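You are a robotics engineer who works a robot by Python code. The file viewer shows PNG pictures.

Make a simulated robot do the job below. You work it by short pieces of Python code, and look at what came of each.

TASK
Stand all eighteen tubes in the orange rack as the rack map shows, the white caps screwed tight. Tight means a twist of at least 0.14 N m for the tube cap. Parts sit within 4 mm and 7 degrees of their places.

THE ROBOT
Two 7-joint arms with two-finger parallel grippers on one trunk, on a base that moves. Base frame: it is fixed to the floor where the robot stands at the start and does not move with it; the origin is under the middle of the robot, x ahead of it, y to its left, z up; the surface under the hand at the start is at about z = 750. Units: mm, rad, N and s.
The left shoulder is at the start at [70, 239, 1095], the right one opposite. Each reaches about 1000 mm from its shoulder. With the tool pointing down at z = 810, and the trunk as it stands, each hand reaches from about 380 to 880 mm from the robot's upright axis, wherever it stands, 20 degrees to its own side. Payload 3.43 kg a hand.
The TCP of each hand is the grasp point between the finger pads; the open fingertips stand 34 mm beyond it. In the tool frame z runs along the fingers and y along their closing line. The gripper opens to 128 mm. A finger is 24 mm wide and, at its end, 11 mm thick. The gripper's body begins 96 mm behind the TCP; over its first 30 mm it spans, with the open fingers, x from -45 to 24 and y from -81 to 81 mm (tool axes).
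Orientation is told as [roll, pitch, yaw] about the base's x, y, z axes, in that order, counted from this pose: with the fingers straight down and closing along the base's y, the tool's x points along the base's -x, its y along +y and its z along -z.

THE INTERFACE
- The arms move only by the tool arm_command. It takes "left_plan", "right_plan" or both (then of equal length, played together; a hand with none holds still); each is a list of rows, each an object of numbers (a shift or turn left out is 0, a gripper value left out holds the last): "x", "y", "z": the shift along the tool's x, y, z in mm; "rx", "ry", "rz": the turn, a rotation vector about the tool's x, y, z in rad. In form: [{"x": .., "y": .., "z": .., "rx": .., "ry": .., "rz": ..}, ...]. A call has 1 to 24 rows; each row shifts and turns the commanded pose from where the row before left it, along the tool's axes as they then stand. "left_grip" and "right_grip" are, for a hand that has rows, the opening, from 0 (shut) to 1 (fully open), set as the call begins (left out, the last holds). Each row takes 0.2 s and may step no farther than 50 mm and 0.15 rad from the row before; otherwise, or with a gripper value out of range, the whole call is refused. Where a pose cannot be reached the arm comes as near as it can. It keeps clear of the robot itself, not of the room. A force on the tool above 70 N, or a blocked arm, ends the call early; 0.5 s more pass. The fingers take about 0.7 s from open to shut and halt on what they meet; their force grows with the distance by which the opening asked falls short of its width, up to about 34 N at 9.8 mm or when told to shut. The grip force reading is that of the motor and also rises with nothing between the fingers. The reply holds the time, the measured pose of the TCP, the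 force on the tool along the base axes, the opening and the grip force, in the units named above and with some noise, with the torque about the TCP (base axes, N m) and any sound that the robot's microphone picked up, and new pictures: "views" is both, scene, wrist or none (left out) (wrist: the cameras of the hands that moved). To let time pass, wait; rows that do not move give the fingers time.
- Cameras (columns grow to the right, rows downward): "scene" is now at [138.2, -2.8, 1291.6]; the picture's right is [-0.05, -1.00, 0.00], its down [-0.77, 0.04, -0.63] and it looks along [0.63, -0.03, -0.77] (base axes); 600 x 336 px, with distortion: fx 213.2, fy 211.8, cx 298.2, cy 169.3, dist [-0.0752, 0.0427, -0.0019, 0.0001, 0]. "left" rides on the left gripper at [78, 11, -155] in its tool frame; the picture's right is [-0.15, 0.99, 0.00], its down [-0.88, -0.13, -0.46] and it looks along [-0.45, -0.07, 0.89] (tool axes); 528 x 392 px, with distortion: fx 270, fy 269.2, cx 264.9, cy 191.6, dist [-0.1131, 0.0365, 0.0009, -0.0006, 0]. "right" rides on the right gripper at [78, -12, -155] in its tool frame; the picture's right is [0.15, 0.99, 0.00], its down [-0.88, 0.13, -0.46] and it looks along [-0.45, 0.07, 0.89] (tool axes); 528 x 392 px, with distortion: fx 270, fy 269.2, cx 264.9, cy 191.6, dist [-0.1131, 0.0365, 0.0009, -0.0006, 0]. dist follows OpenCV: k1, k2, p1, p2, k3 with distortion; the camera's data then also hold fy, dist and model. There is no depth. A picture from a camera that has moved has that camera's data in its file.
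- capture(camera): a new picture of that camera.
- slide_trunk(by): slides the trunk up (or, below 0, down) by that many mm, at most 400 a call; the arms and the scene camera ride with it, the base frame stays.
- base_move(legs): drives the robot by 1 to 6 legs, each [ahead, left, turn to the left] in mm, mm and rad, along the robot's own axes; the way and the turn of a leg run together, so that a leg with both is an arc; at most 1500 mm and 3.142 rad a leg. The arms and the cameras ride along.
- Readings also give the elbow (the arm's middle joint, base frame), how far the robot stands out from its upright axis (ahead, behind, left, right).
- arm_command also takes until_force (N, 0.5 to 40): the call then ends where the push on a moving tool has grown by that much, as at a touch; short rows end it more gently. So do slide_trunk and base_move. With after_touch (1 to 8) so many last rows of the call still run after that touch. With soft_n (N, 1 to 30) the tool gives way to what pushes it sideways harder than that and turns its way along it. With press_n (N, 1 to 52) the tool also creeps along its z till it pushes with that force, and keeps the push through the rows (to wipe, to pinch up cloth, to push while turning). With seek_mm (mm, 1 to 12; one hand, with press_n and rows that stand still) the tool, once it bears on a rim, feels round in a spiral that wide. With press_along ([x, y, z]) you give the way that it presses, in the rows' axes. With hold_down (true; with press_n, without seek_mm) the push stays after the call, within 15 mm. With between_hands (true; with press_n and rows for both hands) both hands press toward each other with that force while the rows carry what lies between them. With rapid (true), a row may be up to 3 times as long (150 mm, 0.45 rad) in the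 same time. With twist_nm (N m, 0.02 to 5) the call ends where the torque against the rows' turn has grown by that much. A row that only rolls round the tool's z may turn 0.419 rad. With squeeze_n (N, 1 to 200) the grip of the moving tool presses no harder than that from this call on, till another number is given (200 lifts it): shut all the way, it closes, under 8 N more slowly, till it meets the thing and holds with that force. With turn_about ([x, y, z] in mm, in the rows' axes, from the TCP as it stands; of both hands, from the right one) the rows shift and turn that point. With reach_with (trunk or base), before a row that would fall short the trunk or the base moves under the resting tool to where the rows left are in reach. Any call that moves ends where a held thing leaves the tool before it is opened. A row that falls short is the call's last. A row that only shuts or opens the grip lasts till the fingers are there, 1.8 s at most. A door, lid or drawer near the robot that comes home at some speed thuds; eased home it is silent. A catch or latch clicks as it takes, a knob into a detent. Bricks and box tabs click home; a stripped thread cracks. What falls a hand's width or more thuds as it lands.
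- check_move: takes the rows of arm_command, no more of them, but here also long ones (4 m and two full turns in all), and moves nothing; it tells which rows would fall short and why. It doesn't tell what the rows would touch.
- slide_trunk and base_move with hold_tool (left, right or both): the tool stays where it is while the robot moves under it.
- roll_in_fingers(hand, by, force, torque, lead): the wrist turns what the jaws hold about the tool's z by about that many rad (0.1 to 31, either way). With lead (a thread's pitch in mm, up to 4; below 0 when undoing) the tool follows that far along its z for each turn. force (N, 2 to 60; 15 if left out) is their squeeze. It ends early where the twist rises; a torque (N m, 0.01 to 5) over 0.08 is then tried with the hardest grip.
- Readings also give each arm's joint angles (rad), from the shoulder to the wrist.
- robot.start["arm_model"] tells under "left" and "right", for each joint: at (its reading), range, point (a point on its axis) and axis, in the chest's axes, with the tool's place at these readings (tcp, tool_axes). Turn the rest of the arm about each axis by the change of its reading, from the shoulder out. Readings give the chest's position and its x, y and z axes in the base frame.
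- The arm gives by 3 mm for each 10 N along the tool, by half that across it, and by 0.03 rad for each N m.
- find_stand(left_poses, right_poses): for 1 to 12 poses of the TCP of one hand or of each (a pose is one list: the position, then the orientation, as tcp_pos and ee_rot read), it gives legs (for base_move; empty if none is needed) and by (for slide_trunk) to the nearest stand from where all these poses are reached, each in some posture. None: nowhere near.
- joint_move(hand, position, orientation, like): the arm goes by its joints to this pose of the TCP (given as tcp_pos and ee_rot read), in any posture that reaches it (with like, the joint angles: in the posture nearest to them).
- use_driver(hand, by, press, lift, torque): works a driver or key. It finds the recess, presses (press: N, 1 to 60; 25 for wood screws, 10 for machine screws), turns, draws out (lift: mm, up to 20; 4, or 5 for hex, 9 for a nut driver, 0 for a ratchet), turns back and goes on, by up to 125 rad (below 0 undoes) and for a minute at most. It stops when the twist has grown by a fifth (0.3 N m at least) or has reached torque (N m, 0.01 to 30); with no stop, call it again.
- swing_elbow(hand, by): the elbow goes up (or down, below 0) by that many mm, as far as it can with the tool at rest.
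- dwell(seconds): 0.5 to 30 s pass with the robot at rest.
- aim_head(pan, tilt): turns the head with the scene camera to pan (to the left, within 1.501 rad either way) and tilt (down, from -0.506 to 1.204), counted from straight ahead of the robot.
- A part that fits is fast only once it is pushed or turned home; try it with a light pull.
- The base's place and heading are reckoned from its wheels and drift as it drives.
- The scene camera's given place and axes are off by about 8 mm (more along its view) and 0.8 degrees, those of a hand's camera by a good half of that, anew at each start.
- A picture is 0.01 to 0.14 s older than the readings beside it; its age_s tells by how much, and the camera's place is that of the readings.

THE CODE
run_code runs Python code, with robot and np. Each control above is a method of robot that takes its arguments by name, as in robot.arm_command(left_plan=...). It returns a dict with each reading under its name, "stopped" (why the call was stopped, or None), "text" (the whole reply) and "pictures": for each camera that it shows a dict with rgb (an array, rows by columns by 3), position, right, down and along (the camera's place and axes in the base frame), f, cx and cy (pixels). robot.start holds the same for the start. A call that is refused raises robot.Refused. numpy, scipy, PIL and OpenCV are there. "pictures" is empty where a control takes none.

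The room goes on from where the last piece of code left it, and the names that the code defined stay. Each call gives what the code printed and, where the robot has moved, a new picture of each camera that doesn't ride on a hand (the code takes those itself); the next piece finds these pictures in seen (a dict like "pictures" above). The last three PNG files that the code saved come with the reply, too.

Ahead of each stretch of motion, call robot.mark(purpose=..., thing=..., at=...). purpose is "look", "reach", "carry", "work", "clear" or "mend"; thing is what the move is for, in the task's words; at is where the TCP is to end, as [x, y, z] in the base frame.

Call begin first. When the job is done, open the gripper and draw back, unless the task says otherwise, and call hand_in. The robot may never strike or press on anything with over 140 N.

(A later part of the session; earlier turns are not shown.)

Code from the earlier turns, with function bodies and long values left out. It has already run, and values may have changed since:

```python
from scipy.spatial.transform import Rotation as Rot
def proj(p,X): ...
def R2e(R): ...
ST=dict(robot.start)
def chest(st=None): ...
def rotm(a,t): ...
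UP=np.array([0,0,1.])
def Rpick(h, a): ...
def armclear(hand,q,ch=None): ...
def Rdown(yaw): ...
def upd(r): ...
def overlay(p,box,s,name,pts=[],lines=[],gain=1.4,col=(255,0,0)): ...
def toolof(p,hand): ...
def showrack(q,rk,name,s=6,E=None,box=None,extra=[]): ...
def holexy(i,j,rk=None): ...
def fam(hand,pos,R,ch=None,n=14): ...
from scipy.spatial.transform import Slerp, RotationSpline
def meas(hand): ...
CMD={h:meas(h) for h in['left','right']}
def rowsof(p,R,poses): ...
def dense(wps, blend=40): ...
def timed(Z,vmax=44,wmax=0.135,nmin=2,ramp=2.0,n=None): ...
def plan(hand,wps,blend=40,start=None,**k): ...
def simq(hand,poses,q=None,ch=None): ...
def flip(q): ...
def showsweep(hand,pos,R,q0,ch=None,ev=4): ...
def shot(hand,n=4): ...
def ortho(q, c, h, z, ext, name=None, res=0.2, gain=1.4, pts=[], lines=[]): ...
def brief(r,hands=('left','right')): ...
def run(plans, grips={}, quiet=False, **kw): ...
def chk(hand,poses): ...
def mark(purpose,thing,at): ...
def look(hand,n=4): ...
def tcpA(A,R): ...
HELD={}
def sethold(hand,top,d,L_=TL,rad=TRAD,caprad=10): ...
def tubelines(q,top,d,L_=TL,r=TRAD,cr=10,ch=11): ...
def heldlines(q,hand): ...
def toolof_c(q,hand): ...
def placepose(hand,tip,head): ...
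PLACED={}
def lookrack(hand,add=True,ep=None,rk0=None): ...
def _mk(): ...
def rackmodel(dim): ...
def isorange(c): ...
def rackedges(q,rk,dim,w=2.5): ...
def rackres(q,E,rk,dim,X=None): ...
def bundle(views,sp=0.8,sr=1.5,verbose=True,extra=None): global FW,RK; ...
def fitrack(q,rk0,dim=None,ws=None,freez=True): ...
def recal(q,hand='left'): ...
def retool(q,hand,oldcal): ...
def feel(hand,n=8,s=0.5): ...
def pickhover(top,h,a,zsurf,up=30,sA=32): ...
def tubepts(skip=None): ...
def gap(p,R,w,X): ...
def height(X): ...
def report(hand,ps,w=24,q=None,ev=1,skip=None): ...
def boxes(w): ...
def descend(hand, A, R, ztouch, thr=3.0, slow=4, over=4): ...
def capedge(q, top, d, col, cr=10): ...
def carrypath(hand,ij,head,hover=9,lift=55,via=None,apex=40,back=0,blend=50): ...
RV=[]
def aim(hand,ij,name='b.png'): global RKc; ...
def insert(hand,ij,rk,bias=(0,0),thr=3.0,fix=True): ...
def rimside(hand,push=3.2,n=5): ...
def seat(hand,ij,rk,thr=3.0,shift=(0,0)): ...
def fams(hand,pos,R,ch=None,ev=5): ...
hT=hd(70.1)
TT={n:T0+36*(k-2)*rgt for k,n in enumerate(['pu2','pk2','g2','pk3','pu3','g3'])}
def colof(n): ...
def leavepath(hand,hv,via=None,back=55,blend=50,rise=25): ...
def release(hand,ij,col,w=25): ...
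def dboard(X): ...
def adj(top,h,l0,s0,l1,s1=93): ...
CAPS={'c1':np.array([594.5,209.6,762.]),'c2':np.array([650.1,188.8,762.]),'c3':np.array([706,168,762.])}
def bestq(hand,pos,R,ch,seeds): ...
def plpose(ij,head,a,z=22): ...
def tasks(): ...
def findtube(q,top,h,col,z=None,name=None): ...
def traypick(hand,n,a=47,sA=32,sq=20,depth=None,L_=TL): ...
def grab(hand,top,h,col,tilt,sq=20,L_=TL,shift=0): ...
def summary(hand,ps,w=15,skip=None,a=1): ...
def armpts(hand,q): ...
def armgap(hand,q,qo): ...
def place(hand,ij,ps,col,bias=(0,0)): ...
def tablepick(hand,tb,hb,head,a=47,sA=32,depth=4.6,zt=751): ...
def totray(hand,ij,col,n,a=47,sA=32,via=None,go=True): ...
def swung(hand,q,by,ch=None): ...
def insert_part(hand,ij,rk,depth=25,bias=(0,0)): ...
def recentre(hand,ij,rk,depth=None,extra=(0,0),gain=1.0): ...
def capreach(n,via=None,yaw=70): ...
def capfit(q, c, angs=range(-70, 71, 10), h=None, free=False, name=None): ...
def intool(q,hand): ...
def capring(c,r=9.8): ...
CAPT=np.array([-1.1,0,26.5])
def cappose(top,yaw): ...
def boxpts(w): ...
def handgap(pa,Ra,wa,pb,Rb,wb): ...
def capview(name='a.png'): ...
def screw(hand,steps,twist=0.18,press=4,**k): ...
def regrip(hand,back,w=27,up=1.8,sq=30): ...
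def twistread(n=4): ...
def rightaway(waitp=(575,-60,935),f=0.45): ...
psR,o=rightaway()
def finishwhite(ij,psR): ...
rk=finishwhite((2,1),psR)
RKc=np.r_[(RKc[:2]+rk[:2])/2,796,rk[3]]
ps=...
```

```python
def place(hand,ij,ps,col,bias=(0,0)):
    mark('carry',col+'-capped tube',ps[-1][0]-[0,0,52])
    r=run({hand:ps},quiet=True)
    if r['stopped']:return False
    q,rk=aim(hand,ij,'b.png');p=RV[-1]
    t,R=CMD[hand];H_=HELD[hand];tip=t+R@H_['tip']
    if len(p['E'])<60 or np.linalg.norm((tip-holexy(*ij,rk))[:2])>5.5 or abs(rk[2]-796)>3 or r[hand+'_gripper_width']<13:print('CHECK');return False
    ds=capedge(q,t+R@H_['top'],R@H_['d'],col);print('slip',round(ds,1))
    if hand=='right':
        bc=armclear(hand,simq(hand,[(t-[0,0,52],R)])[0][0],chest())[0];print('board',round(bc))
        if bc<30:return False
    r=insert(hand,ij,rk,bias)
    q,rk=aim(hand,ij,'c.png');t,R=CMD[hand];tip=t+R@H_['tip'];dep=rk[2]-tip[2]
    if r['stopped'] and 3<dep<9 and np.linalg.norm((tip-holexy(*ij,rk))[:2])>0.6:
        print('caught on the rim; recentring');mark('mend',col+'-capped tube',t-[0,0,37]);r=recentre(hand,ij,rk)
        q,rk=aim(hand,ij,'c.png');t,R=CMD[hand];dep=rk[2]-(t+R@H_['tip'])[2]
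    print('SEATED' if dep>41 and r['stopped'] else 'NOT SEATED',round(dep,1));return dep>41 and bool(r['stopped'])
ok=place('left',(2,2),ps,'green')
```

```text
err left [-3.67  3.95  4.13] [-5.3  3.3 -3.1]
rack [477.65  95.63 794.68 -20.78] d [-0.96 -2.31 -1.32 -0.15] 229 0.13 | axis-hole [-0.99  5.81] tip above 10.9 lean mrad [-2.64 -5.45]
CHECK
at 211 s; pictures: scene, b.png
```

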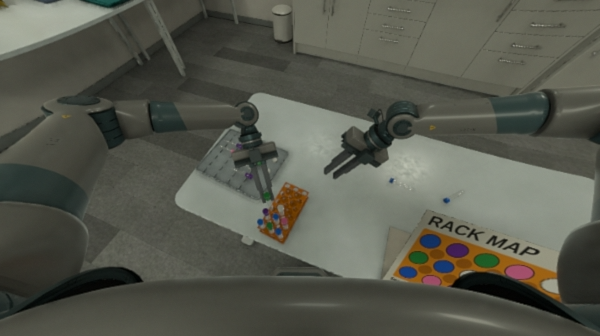

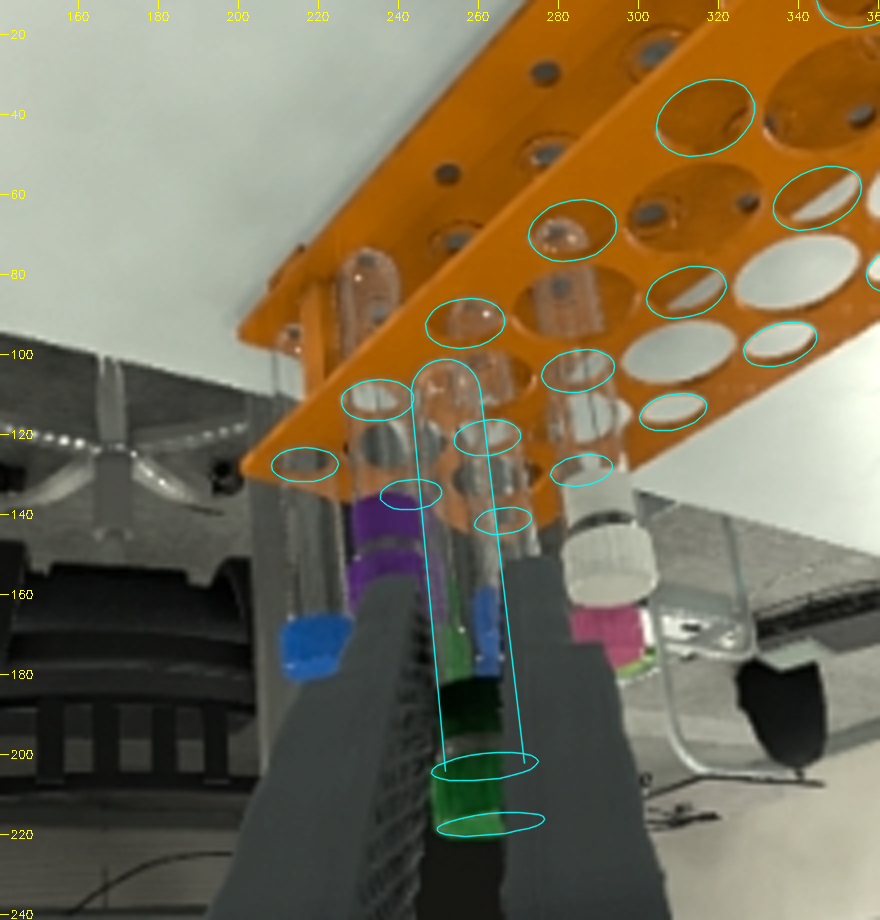

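```python
def finish(hand,ij,rk,col,bias=(0,0)):
    r=insert(hand,ij,rk,bias)
    q,rk=aim(hand,ij,'c.png');t,R=CMD[hand];H_=HELD[hand];tip=t+R@H_['tip'];dep=rk[2]-tip[2]
    if r['stopped'] and 3<dep<9 and np.linalg.norm((tip-holexy(*ij,rk))[:2])>0.6:
        print('caught on the rim; recentring');mark('mend',col+'-capped tube',t-[0,0,37]);r=recentre(hand,ij,rk)
        q,rk=aim(hand,ij,'c.png');t,R=CMD[hand];dep=rk[2]-(t+R@H_['tip'])[2]
    print('SEATED' if dep>41 and r['stopped'] else 'NOT SEATED',round(dep,1));return dep>41 and bool(r['stopped'])
def closer(hand,ij,rk):
    t,R=CMD[hand];tip=t+R@HELD[hand]['tip'];d=holexy(*ij,rk)+[0,0,2]-tip
    run({hand:[(t+d*f,R) for f in(.3,.75,1)]},quiet=True);return aim(hand,ij,None)[1]
def place(hand,ij,ps,col,bias=(0,0)):
    mark('carry',col+'-capped tube',ps[-1][0]-[0,0,52])
    r=run({hand:ps},quiet=True)
    if r['stopped']:return False
    q,rk=aim(hand,ij,'b.png');p=RV[-1]
    t,R=CMD[hand];H_=HELD[hand];tip=t+R@H_['tip'];off=np.linalg.norm((tip-holexy(*ij,rk))[:2])
    if len(p['E'])<60 or off>8 or abs(rk[2]-796)>3 or r[hand+'_gripper_width']<13:print('CHECK');return False
    ds=capedge(q,t+R@H_['top'],R@H_['d'],col);print('slip',round(ds,1))
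    if hand=='right':
        bc=armclear(hand,simq(hand,[(t-[0,0,52],R)])[0][0],chest())[0];print('board',round(bc))
        if bc<30:return False
    if off>4:rk=closer(hand,ij,rk)
    return finish(hand,ij,rk,col,bias)
rk=closer('left',(2,2),RKc);ok=finish('left',(2,2),rk,'green')
```

```text
rack [476.72  95.23 795.19 -20.78] d [-0.94 -0.4   0.51  0.  ] 236 0.16 | axis-hole [ 1.38 -0.04] tip above 2.5 lean mrad [-2.19 -5.55]
t 216.2 stopped=stopped in row 19 (left hand): the force on the tool changed by as much as was asked; the commanded pose now lies on the row's line, as far along as the tool got
 left pos [496.4, 145.8, 838.3] rot [0.003, -0.818, -2.71] F [-0.4, -0.4, 0.3] T [0.02, 0.03, 0.02] w 14.7 g 20.2 q [ 1.18  0.52 -1.78  1.57  2.04 -1.36 -1.91] el [ 473.  469. 1138.]  chest z 1295.0 left joints allow a turn about the tool's z of: [1.047, -5.411] stopped in row 19 (left hand): the force on the tool changed by as much as was asked; the commanded pose now lies on the row's line, as far along as the tool got
depth by reading 40.9
rack [476.27  96.66 795.49 -21.02] d [-0.45  1.43  0.29 -0.24] 145 0.22 | axis-hole [-0.45 -0.41] tip above -43.1 lean mrad [-2.89 -4.18]
SEATED 43.1
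at 216 s; pictures: scene, c.png
```

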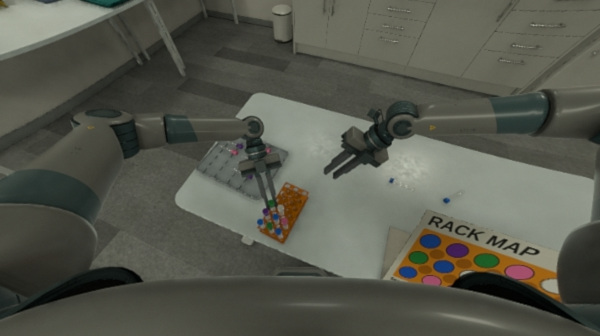

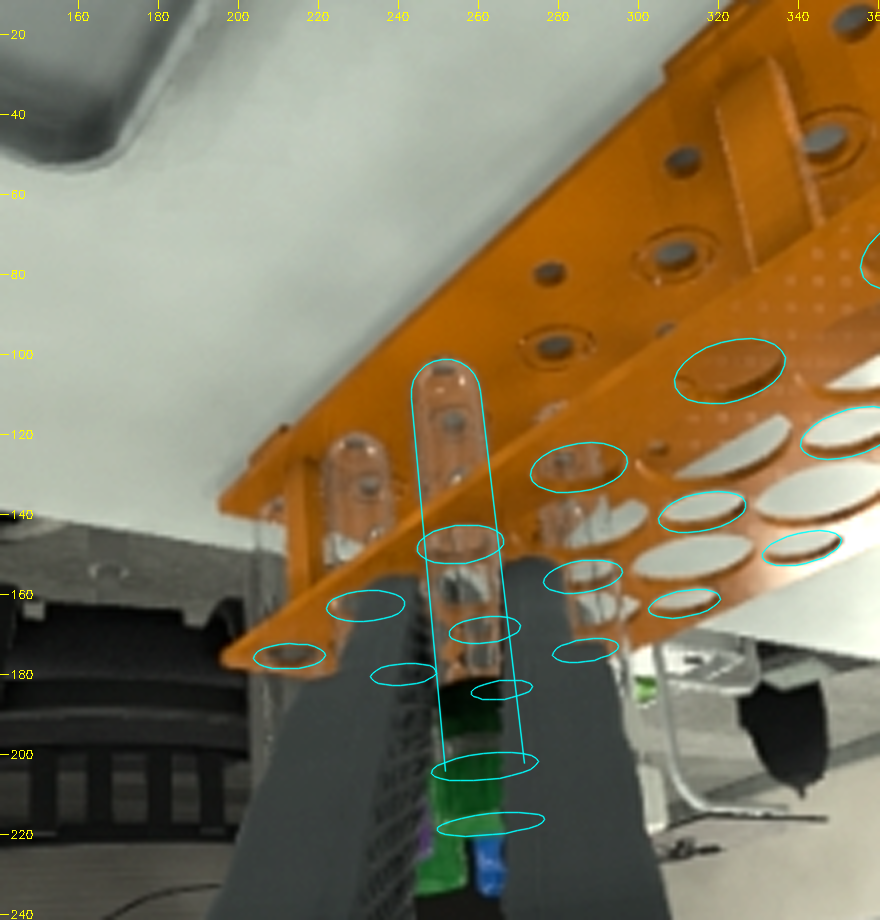

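```python
def leftaway(ij,col):
    HELD['left']=None;PLACED[ij]=col;t,R=CMD['left'];wl=(np.array([590,395,950.]),Rdown(-15))
    ps=plan('left',[(t-55*R[:,2],R),(np.array([570,290,925.]),Rdown(-90)@rotm([0,1,0],np.radians(12))),wl],blend=60,wmax=.145)
    o=summary('left',ps,25)
    if o[:,3].min()>5 and o[:,6:].min()>30: release('left',ij,col);run({'left':ps},quiet=True);return True
def rtray(n,sA=32,viap=(620,170,895),f=.8,leave=None):
    CMD['right']=toolof(shot('right',1),'right')
    hv=pickhover(TT[n],hT,47,752,32,sA);t,R=CMD['right'];sl=Slerp([0,1],Rot.from_matrix([R,hv[1]]))
    w=[]
    if leave: HELD['right']=None;PLACED[leave[0]]=leave[1];w=[(t-60*R[:,2],R),(np.array([t[0]+85,t[1]-15,905]),sl([.4]).as_matrix()[0])]
    ps=plan('right',w+[(np.array(viap,float),sl([f]).as_matrix()[0]),hv],blend=60,wmax=.145)
    full=ps+[(hv[0]-[0,0,30],hv[1])];o=summary('right',full,25);c=chk('right',full)['text'];print(c)
    if 'every row' not in c or o[:,2].min()<12 or o[:,3].min()<5 or o[:,6:].min()<30:print('NOT RUN');report('right',full,25,ev=2);return False
    if leave:release('right',*leave)
    cn=colof(n);mark('reach',cn+('-capped tube' if cn!='white' else ' open tube'),hv[0]);r=run({'right':ps},quiet=True);brief(r,['right']);return not r['stopped']
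def rcarry(ij,head=115,viap=(600,110,905),lift=60,apex=50,f=.5):
    t,R=CMD['right'];ps=carrypath('right',ij,head,apex=apex,lift=lift,via=[(f,viap)]);o=summary('right',ps+[(ps[-1][0]-[0,0,52 if HELD['right']['tip'][2]>70 else 34],ps[-1][1])]);return ps
if leftaway((2,2),'green') and rtray('pu1'):
    q=traypick('right','pu1',depth=5.3)
    if q is not None: ps=rcarry((2,0))
```

```text
23 rows; min fingZ 37@1 bodyZ 117@1 body-tube 139@1 fing-tube 18@1 tipZ 999@1 held-tube 999@1 board 404@1 self 292@11 other 153@1 IK True [ 1.58  1.   -1.9   1.95  1.46 -1.27  0.6 ]
14 rows; min fingZ -18@13 bodyZ 54@13 body-tube 36@13 fing-tube 106@13 tipZ 999@1 held-tube 999@1 board 98@13 self 256@13 other 88@12 IK True [ 1.17  0.06 -2.    1.48 -2.66  0.53  0.97]
every row is in reach
t 226.3 stopped=None
 right pos [618.9, 265.5, 817.4] rot [0.001, 0.745, -1.917] F [-0.6, 0.2, 0.0] T [-0.04, -0.02, 0.02] w 24.5 g 0.2 q [ 1.22  0.09 -1.99  1.58 -2.63  0.59  0.99] el [ 586. -192. 1140.]  chest z 1300.9 right joints allow a turn about the tool's z of: [3.316, -4.538]
label far edge 28.7 centre -0.15 width 15.5 ds 0.6
t 229.1 stopped=stopped in row 12 (right hand): the force on the tool changed by as much as was asked; the commanded pose now lies on the row's line, as far along as the tool got
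 right pos [616.3, 267.5, 787.1] rot [-0.004, 0.752, -1.922] F [0.1, 0.8, 0.6] T [0.02, 0.01, 0.01] w 24.0 g 0.1 q [ 1.15  0.08 -1.98  1.51 -2.67  0.55  0.96] el [ 570. -187. 1112.]  chest z 1300.9 right joints allow a turn about the tool's z of: [3.316, -4.363] stopped in row 12 (right hand): the force on the tool changed by as much as was asked; the commanded pose now lies on the row's line, as far along as the tool got
  err right [0. 0. 0.] [0. 0. 0.]
A [621.31 281.57 754.52]
label far edge 28.0 centre -0.15 width 15.1 ds -0.4
A cam [622.71 280.67 753.56] off 0.94
width 14.7 20.0 [0.3, 1.1, 0.2]
ds 1.2
{'top': array([-31.07,   0.  ,   8.24]), 'd': array([0.73, 0.  , 0.68]), 'L': 100, 'r': 7.4, 'cr': 10, 'tip': array([41.88,  0.  , 76.64]), 'a': np.float64(46.8457944856977)} sA 32.00567044075571 depth 5.299947243925365
24 rows; min fingZ 7@23 bodyZ 95@1 body-tube 63@1 fing-tube 11@23 tipZ -43@23 held-tube 16@23 board 27@23 self 186@22 other 83@1 IK True [ 0.96  0.67 -1.7   2.   -1.68  0.65  2.36]
at 230 s; pictures: scene, a.png
```

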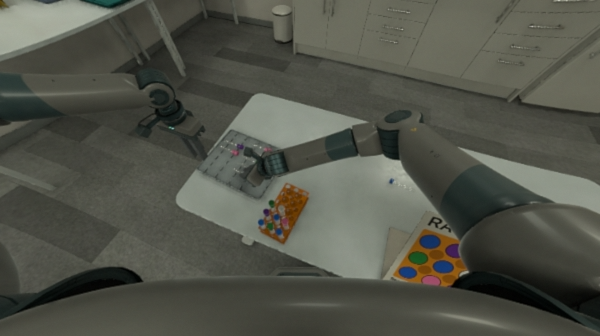

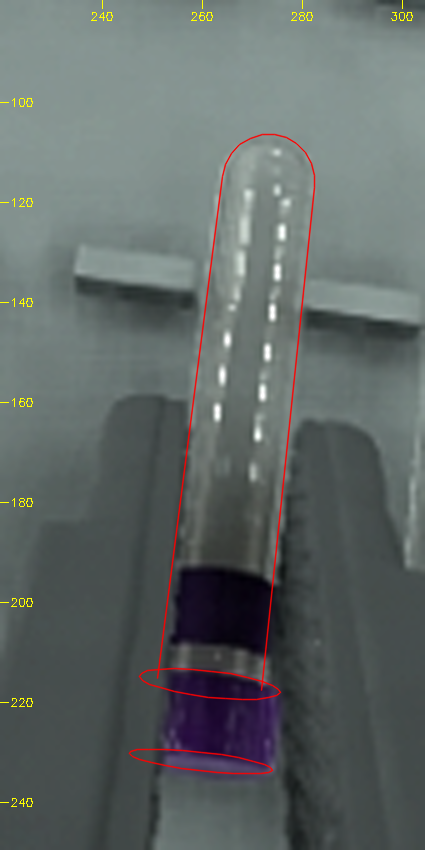

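```python
def rplace(ij,ps,col,white=False,want=75):
    qs=simq('right',ps);cl=[armclear('right',x,chest())[0] for x,_ in qs];print('board along',np.round(cl[-8:]))
    k=len(ps)
    while cl[k-1]<70 and k>len(ps)-4:k-=1
    mark('carry',col+('-capped tube' if not white else ' open tube'),ps[-1][0]-[0,0,52])
    if k<len(ps):
        ps=timed(dense([CMD['right']]+ps[:k],blend=0),wmax=.145),ps[-1]
        r=run({'right':ps[0]},quiet=True);rest=ps[1]
    else: r=run({'right':ps},quiet=True);rest=None
    if r['stopped']:return False
    tgt=rest or CMD['right'];low=(tgt[0]-[0,0,52],tgt[1]);q0=np.array(ST['right_joint angles'])
    for by in(0,40,70,100,130):
        c=armclear('right',simq('right',[tgt,low],swung('right',q0,by) if by else q0)[-1][0],chest())[0]
        if c>=want-(15 if by==0 else 0):break
    print('swing',by,'board',round(c))
    if by: upd(robot.swing_elbow(hand='right',by=by))
    if rest is not None:
        CMD['right']=toolof(shot('right',1),'right');r=run({'right':plan('right',[rest],nmin=3)},quiet=True)
    q,rk=aim('right',ij,'b.png');p=RV[-1]
    t,R=CMD['right'];H_=HELD['right'];tip=t+R@H_['tip'];off=np.linalg.norm((tip-holexy(*ij,rk))[:2])
    bc=armclear('right',simq('right',[(t-[0,0,52],R)])[0][0],chest())[0];print('board',round(bc),ST['right_joint angles'])
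    if len(p['E'])<60 or off>8 or abs(rk[2]-796)>3 or bc<35:print('CHECK');return False
    if off>4:rk=closer('right',ij,rk)
    if not white:return finish('right',ij,rk,col)
    r=insert_part('right',ij,rk);q,rk=aim('right',ij,'c.png');t,R=CMD['right'];tip=t+R@H_['tip']
    if r['stopped'] and np.linalg.norm((tip-holexy(*ij,rk))[:2])>0.6 and rk[2]-tip[2]<9:
        mark('mend','white open tube',t-[0,0,20]);r=recentre('right',ij,rk,25);q,rk=aim('right',ij,'c.png')
    return not r['stopped']
ok=rplace((2,0),ps,'purple')
```

```text
board along [125. 121. 113. 104.  93.  76.  54.  47.]
swing 130 board 78
rack [478.54  97.9  796.11 -20.49] d [2.28 1.24 0.63 0.53] 161 0.16 | axis-hole [-3.95  0.05] tip above 9.0 lean mrad [ 3.68 -0.55]
board 69 [1.389, 0.592, -2.135, 2.135, -1.693, 0.337, 2.625]
t 242.4 stopped=stopped in row 18 (right hand): the force on the tool changed by as much as was asked; the commanded pose now lies on the row's line, as far along as the tool got
 right pos [461.3, 48.0, 836.6] rot [0.0, -0.819, 2.002] F [0.4, 0.0, -0.4] T [-0.01, -0.01, -0.01] w 14.7 g 19.5 q [ 1.29  0.57 -2.14  2.02 -1.62  0.3   2.47] el [ 564. -398. 1173.]  chest z 1296.5 right joints allow a turn about the tool's z of: [4.887, -6.283] stopped in row 18 (right hand): the force on the tool changed by as much as was asked; the commanded pose now lies on the row's line, as far along as the tool got
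depth by reading 42.4
rack [477.92  96.95 795.52 -20.35] d [-0.62 -0.95 -0.59  0.13] 132 0.18 | axis-hole [ 0.12 -0.46] tip above -43.5 lean mrad [2.28 0.41]
SEATED 43.5
at 242 s; pictures: scene, b.png, c.png
```

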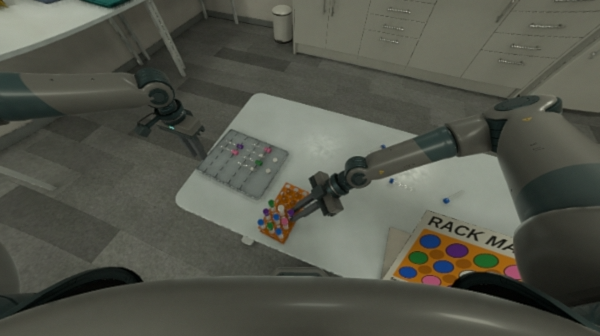

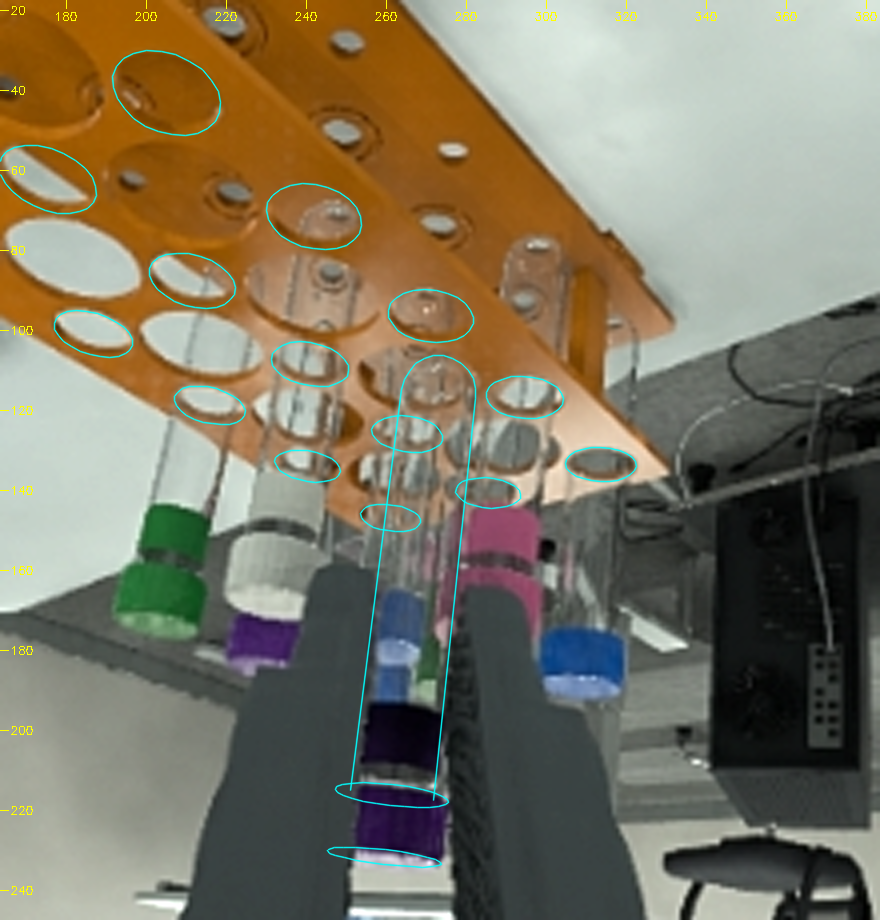

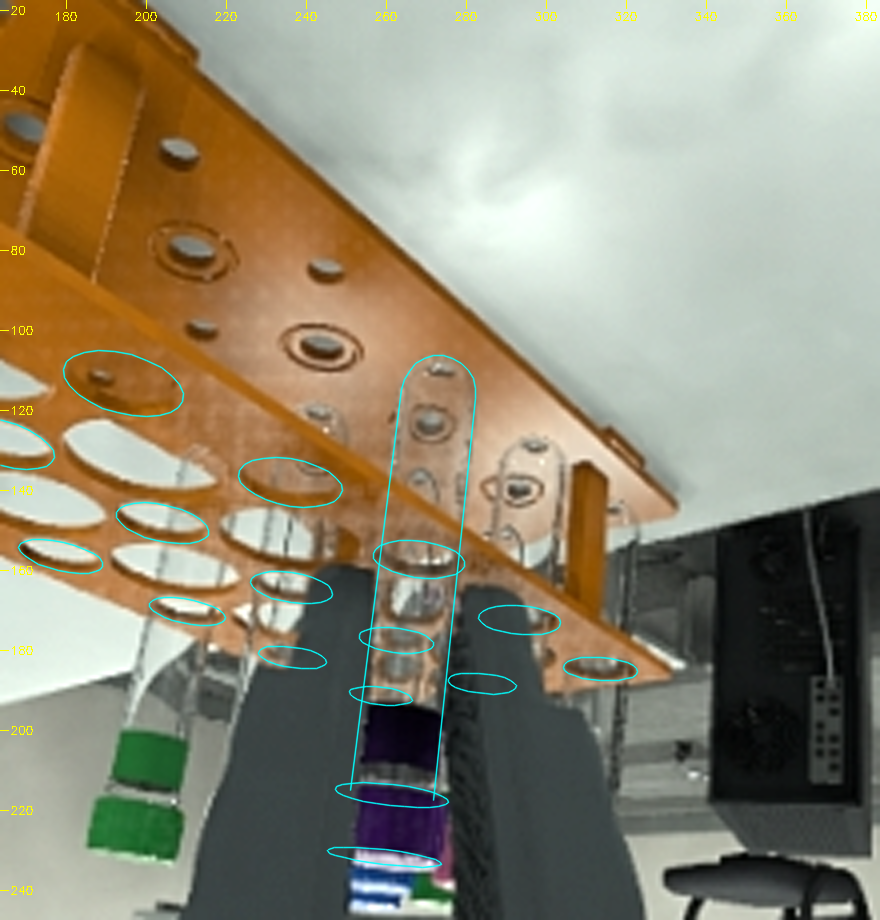

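```python
if rtray('w2',sA=50,viap=(630,170,895),leave=((2,0),'purple')):
    q=traypick('right','w2',sA=50,sq=30,depth=5.3)
    if q is not None: ps=rcarry((3,0),viap=(620,100,900))
```

```text
22 rows; min fingZ -18@21 bodyZ 54@21 body-tube 69@21 fing-tube 19@1 tipZ 999@1 held-tube 999@1 board 74@1 self 198@1 other 91@20 IK True [ 1.31 -0.02 -2.2   1.37 -2.68  0.35  1.22]
every row is in reach
  err right [-1.17  4.    0.79] [-0.9   1.88  0.48]
t 248.1 stopped=None
 right pos [657.3, 274.0, 817.4] rot [-0.002, 0.749, -1.919] F [-0.1, -1.4, -0.4] T [-0.01, 0.06, -0.02] w 24.7 g 0.1 q [ 1.31  0.03 -2.07  1.45 -2.54  0.45  1.  ] el [ 593. -168. 1169.]  chest z 1295.6 right joints allow a turn about the tool's z of: [3.316, -4.538]
label far edge 27.4 centre -0.1 width 15.0 ds 0.1
t 250.7 stopped=stopped in row 10 (right hand): the force on the tool changed by as much as was asked; the commanded pose now lies on the row's line, as far along as the tool got
 right pos [655.2, 270.2, 786.0] rot [-0.003, 0.747, -1.92] F [0.9, -0.6, 1.1] T [0.0, -0.04, -0.02] w 24.7 g 0.0 q [ 1.22  0.04 -2.04  1.39 -2.56  0.44  0.93] el [ 581. -173. 1136.]  chest z 1298.0 right joints allow a turn about the tool's z of: [3.316, -4.538] stopped in row 10 (right hand): the force on the tool changed by as much as was asked; the commanded pose now lies on the row's line, as far along as the tool got
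  err right [0. 0. 0.] [0. 0. 0.]
A [660.16 284.12 753.34]
label far edge 27.0 centre 0.55 width 15.5 ds -0.6
A cam [663.02 284.12 754.51] off 0.97
width 14.5 25.0 [0.0, -1.6, 0.0]
{'top': array([-43.66,   0.  ,  -3.18]), 'd': array([0.73, 0.  , 0.68]), 'L': 100, 'r': 7.4, 'cr': 10, 'tip': array([29.68,  0.  , 64.81]), 'a': np.float64(47.16864667924055)} sA 48.966433616785075 depth 5.299988434405215
24 rows; min fingZ 8@23 bodyZ 97@1 body-tube 92@1 fing-tube 10@22 tipZ -25@23 held-tube 16@23 board 61@23 self 219@22 other 88@1 IK True [ 1.13  0.66 -1.87  1.93 -1.44  0.54  2.18]
at 252 s; pictures: scene, a.png
```

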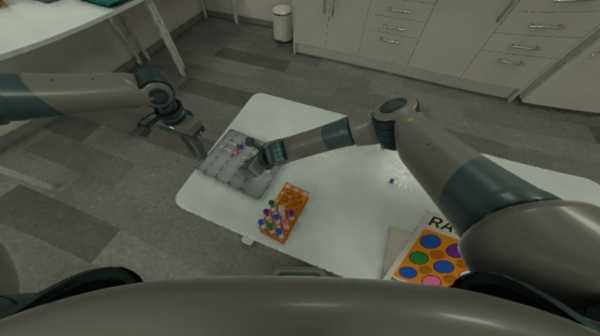

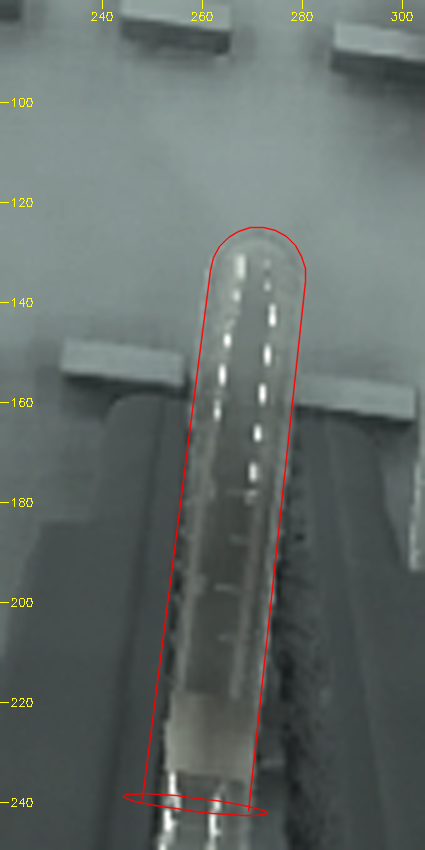

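```python
H_=HELD['right'];H_['top']=H_['top']-0.6*H_['d'];H_['tip']=H_['tip']-0.6*H_['d']
ok=rplace((3,0),ps,'white',white=True,want=62)
```

```text
board along [152. 147. 137. 126. 116. 101.  81.  75.]
swing 0 board 56
rack [478.62  98.21 794.89 -20.54] d [ 0.7   1.26 -0.64 -0.18] 110 0.18 | axis-hole [-2.11 -0.57] tip above 7.5 lean mrad [2.95 2.54]
board 53 [1.166, 0.682, -1.847, 2.014, -1.499, 0.564, 2.3]
t 259.0 stopped=stopped in row 7 (right hand): the force on the tool changed by as much as was asked; the commanded pose now lies on the row's line, as far along as the tool got
 right pos [492.1, 36.5, 856.8] rot [-0.002, -0.824, 2.005] F [0.5, -0.4, -0.2] T [-0.01, -0.01, 0.03] w 14.5 g 25.3 q [ 1.14  0.67 -1.84  1.98 -1.49  0.56  2.27] el [ 532. -435. 1141.]  chest z 1298.4 right joints allow a turn about the tool's z of: [2.618, -5.236] stopped in row 7 (right hand): the force on the tool changed by as much as was asked; the commanded pose now lies on the row's line, as far along as the tool got
rack [478.74  98.05 796.26 -20.18] d [ 0.11 -0.16  1.37  0.36] 108 0.16 | axis-hole [-0.28  0.96] tip above -6.1 lean mrad [ 4.62 -0.03]
rack [478.26  98.1  796.72 -20.77] d [-0.48  0.05  0.46 -0.6 ] 89 0.15 | axis-hole [-0.01 -0.73] tip above -25.4 lean mrad [5.35 1.79]
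at 261 s; pictures: scene, b.png, c.png
```

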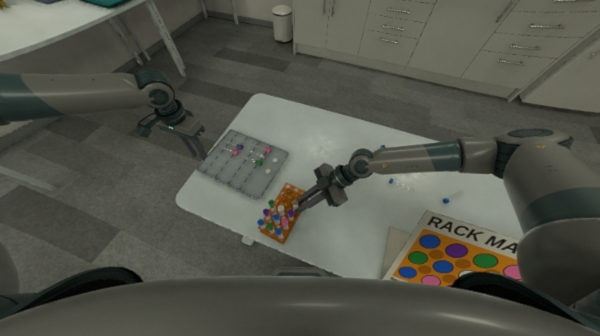

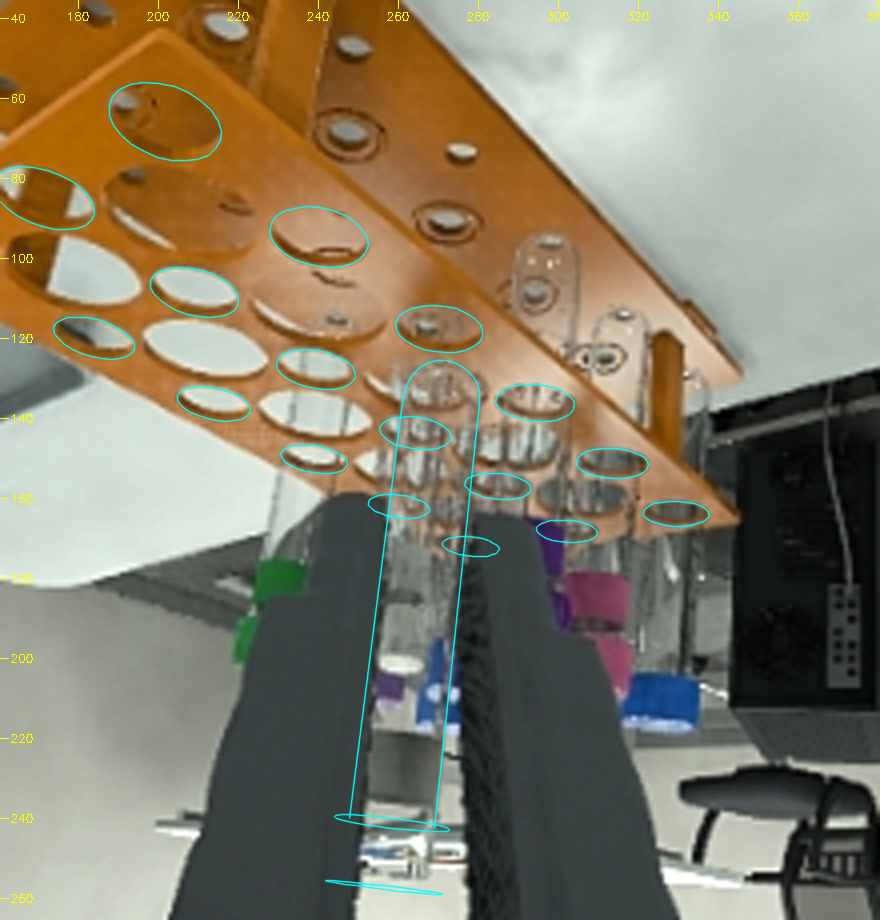

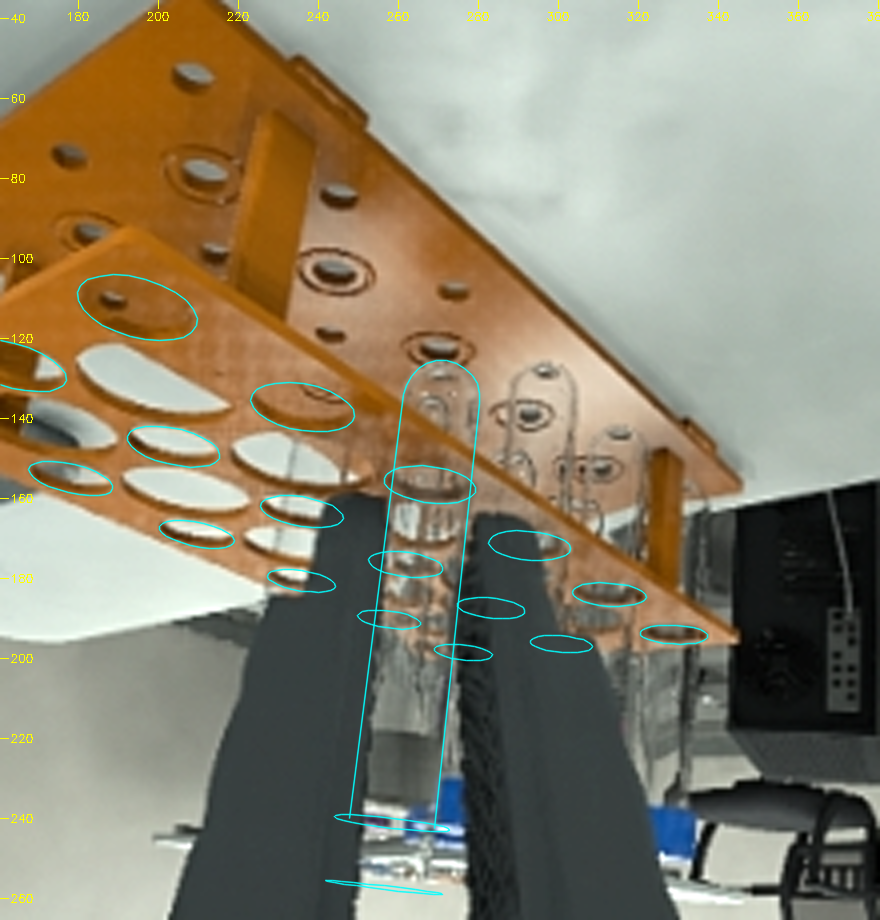

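```python
def cappick(n):
    CMD['left']=toolof(shot('left',1),'left')
    ps=capreach(n);o=summary('left',ps+[(ps[-1][0]-[0,0,30],ps[-1][1])],32)
    if o[:,6:].min()<30 or o[:,2:4].min()<15:return False
    mark('reach','white cap',ps[-1][0]-[0,0,30]);r=run({'left':ps},{'left':32},quiet=True)
    q=look('left');c=capfit(q,CAPS[n],range(-90,91,10),name='a.png')
    if np.linalg.norm(c-CAPS[n])>3.8:print('CHECK');return False
    Rd=Rdown(70);r=descend('left',c+Rd@[-11.35+0.9,0,0],Rd,754.5,over=5)
    if not r['stopped']:return False
    q=look('left');t,R=CMD['left'];tipz=(t+R@[0,0,34])[2];c=capfit(q,np.r_[c[:2],tipz+7.8],name='a.png');e=R.T@(c-t);print('tip z',tipz,'in tool',e)
    e[0]+=0.9;mv=np.hypot(e[0],e[1])>0.7
    r=run({'left':[(t+R@([e[0],e[1],-0.6] if mv else [0,0,0]),R)]*3},{'left':0},squeeze_n=30)
    q=look('left',10);tc=intool(q,'left');cc_=np.array([-0.9,0,26.5])
    overlay(q,(235,150,280,200),14,'b.png',lines=[proj(tc,capring(cc_)),proj(tc,capring(cc_+[0,0,10.3]))],gain=2.2);return True
ok=cappick('c2')
```

```text
14 rows; min fingZ -18@13 bodyZ 111@13 body-tube 110@13 fing-tube 138@12 tipZ 999@1 held-tube 999@1 board 405@12 self 273@5 other 80@13 IK True [ 1.22  0.48 -1.8   1.61  1.22 -1.2   2.35]
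cap [648.65 191.68 762.  ] r 9.8 19 0.11
t 267.7 stopped=stopped in row 13 (left hand): the force on the tool changed by as much as was asked; the commanded pose now lies on the row's line, as far along as the tool got
 left pos [646.8, 188.9, 788.1] rot [-0.001, 0.001, 1.222] F [0.6, -0.1, 0.3] T [-0.02, 0.01, -0.04] w 31.6 g 0.1 q [ 1.21  0.48 -1.79  1.62  1.21 -1.21  2.36] el [ 484.  458. 1155.]  chest z 1299.8 left joints allow a turn about the tool's z of: [5.411, -0.698] stopped in row 13 (left hand): the force on the tool changed by as much as was asked; the commanded pose now lies on the row's line, as far along as the tool got
  err left [0. 0. 0.] [0. 0. 0.]
A [650.7  199.52 754.09]
cap [649.13 191.78 761.49] r 9.8 15 0.09
tip z 753.694430013121 in tool [-3.07 -0.01 26.19]
t 268.3 stopped=None
 left pos [649.0, 192.1, 787.8] rot [-0.002, 0.001, 1.222] F [-0.4, 0.1, -0.4] T [-0.03, 0.04, 0.05] w 19.0 g 19.0 q [ 1.21  0.49 -1.79  1.62  1.21 -1.21  2.35] el [ 483.  458. 1153.]  chest z 1299.9 left joints allow a turn about the tool's z of: [5.411, -0.698]
  err left [ 0.22  1.11 -0.49] [ 0.7  -0.08  1.45]
at 268 s; pictures: scene, a.png, b.png
```

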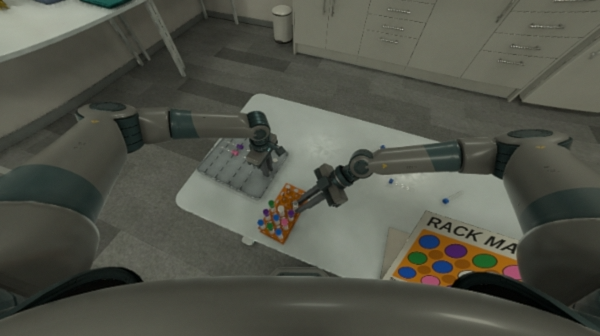

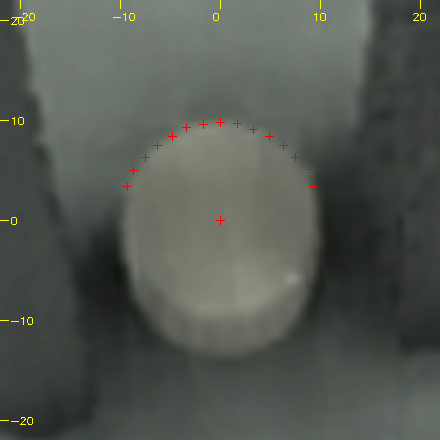

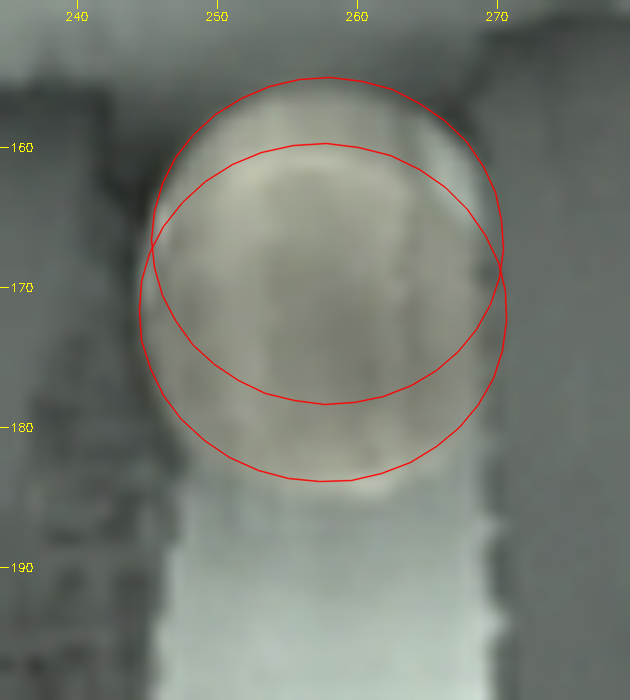

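```python
def capcarry(x=-1.6):
    global CAPT
    CAPT=np.array([x,0,26.5]);look('right',1);tR,RR=CMD['right'];mouth=tR+RR@(HELD['right']['top']+2.3*HELD['right']['d'])+[0.8,0,0]
    t,R=CMD['left'];yaw=58
    for it in range(2):
        hv=cappose(mouth+[0,0,10.3+4],yaw)
        ps=plan('left',[(t+[0,0,75],R),(hv[0]+[35,35,22],Rdown(yaw+2)),(hv[0]+[0,0,10],hv[1]),hv],blend=30,vmax=40)
        q7=simq('left',ps)[-1][0][6];yaw+=np.degrees(2.9-q7)*(it==0)
    o=summary('left',ps,20);print('yaw',yaw,'hand gap',min(min(handgap(*cappose(mouth+[0,0,2.3],y),20,tR,RR,14.5)) for y in range(0,360,30)))
    if o[:,3].min()<10 or o[:,6:8].min()<30:return False
    mark('carry','white cap',hv[0]-[0,0,12]);r=run({'left':ps});return True
if capcarry(): qL,qR,ct,mL=capview()
```

```text
10 rows; min fingZ 19@1 bodyZ 148@1 body-tube 126@1 fing-tube 22@9 tipZ 999@1 held-tube 999@1 board 238@9 self 139@9 other 7@9 IK True [ 1.31  0.3  -1.77  2.17  1.21 -1.48  2.9 ]
yaw 62.855022785291816 hand gap 10.265097239419495
t 271.5 stopped=None
 left pos [484.0, 57.2, 910.0] rot [0.003, 0.001, 1.098] F [0.1, 0.0, -0.5] T [-0.01, -0.01, -0.02] w 18.7 g 29.9 q [ 1.31  0.3  -1.77  2.17  1.21 -1.49  2.9 ] el [ 529.  390. 1189.]  chest z 1301.2 left joints allow a turn about the tool's z of: [6.283, -0.349]
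  err left [1.83 1.15 0.08] [0.48 3.13 0.97]
rack L [479.19  96.5  794.1  -21.1 ] 111 0.2 rack R [478.23  96.61 796.82 -21.11] 79 0.16
cap top - mouth (via rack) [ 0.62  1.39 15.47] direct [ 1.59  1.29 12.75]
at 272 s; pictures: scene, a.png
```

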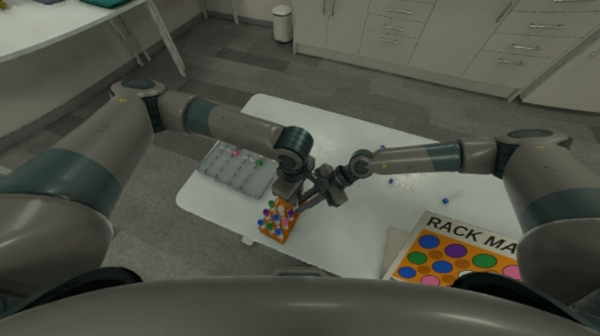

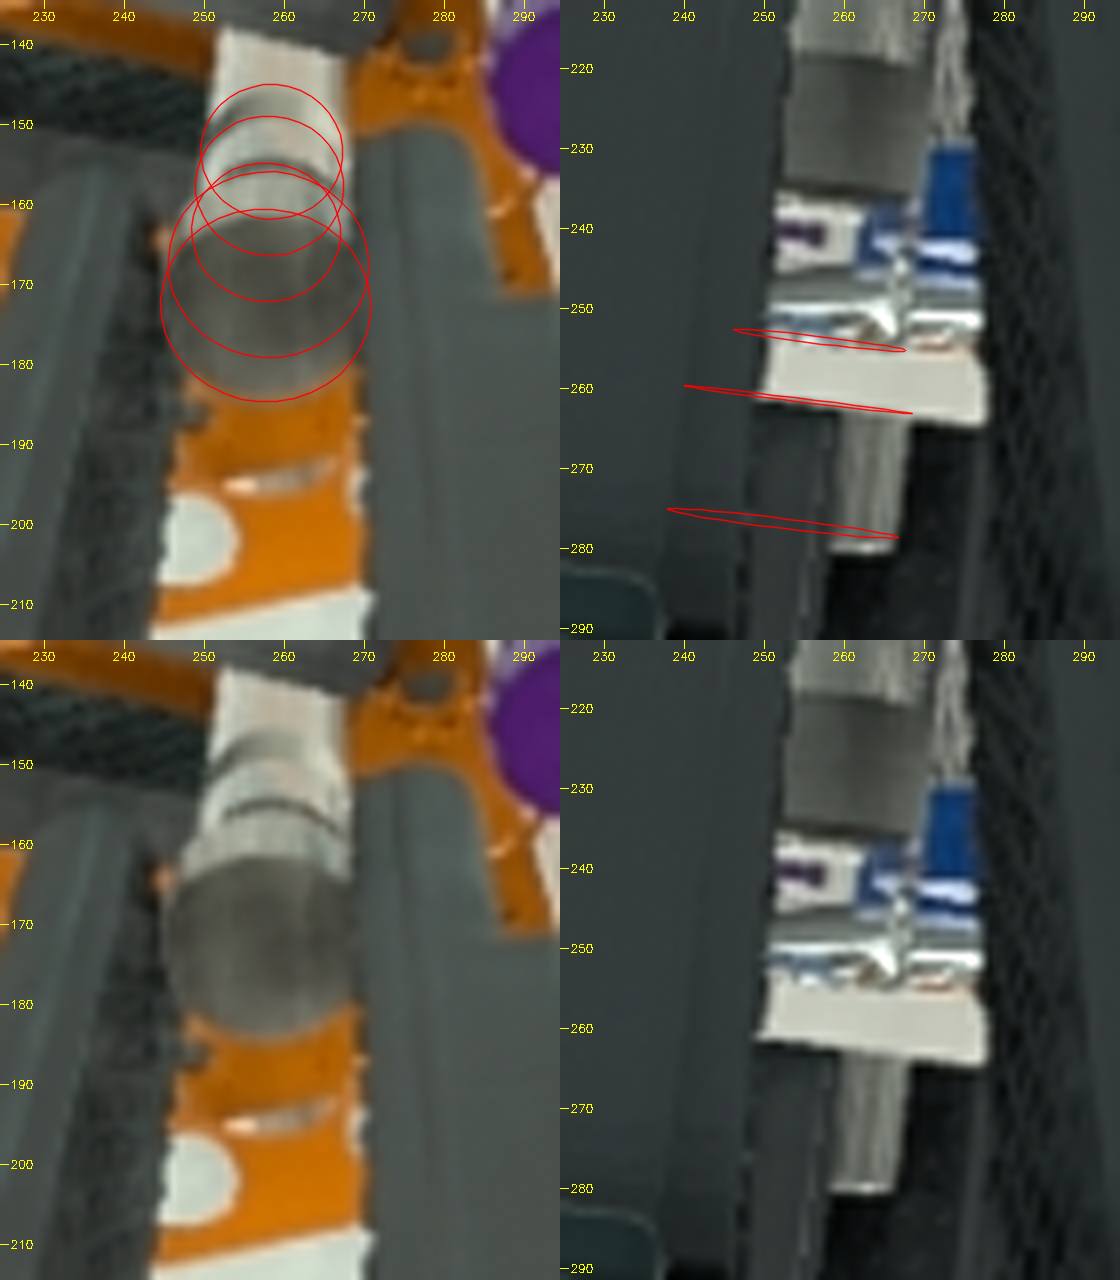

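```python
import inspect
t,R=CMD['left'];sh=np.array([-0.9,-0.9,0])
mark('carry','white cap',t+sh-[0,0,11])
r=run({'left':[(t+sh*min(1,z/2)-[0,0,z],R) for z in np.arange(1,18)]},until_force=3)
_=capview()
```

```text
t 275.2 stopped=stopped in row 16 (left hand): the force on the tool changed by as much as was asked; the commanded pose now lies on the row's line, as far along as the tool got
 left pos [482.0, 55.8, 896.8] rot [0.001, -0.001, 1.098] F [0.3, 1.1, 0.5] T [0.06, -0.05, 0.0] w 18.7 g 29.8 q [ 1.29  0.3  -1.78  2.16  1.18 -1.48  2.9 ] el [ 526.  391. 1178.]  chest z 1301.2 left joints allow a turn about the tool's z of: [6.283, -0.349] stopped in row 16 (left hand): the force on the tool changed by as much as was asked; the commanded pose now lies on the row's line, as far along as the tool got
  err left [0. 0. 0.] [0. 0. 0.]
rack L [479.75  95.38 794.48 -21.31] 112 0.17 rack R [479.37  95.81 796.57 -21.21] 85 0.18
cap top - mouth (via rack) [-0.22  0.78  4.15] direct [0.09 0.34 2.06]
at 275 s; pictures: scene, a.png
```

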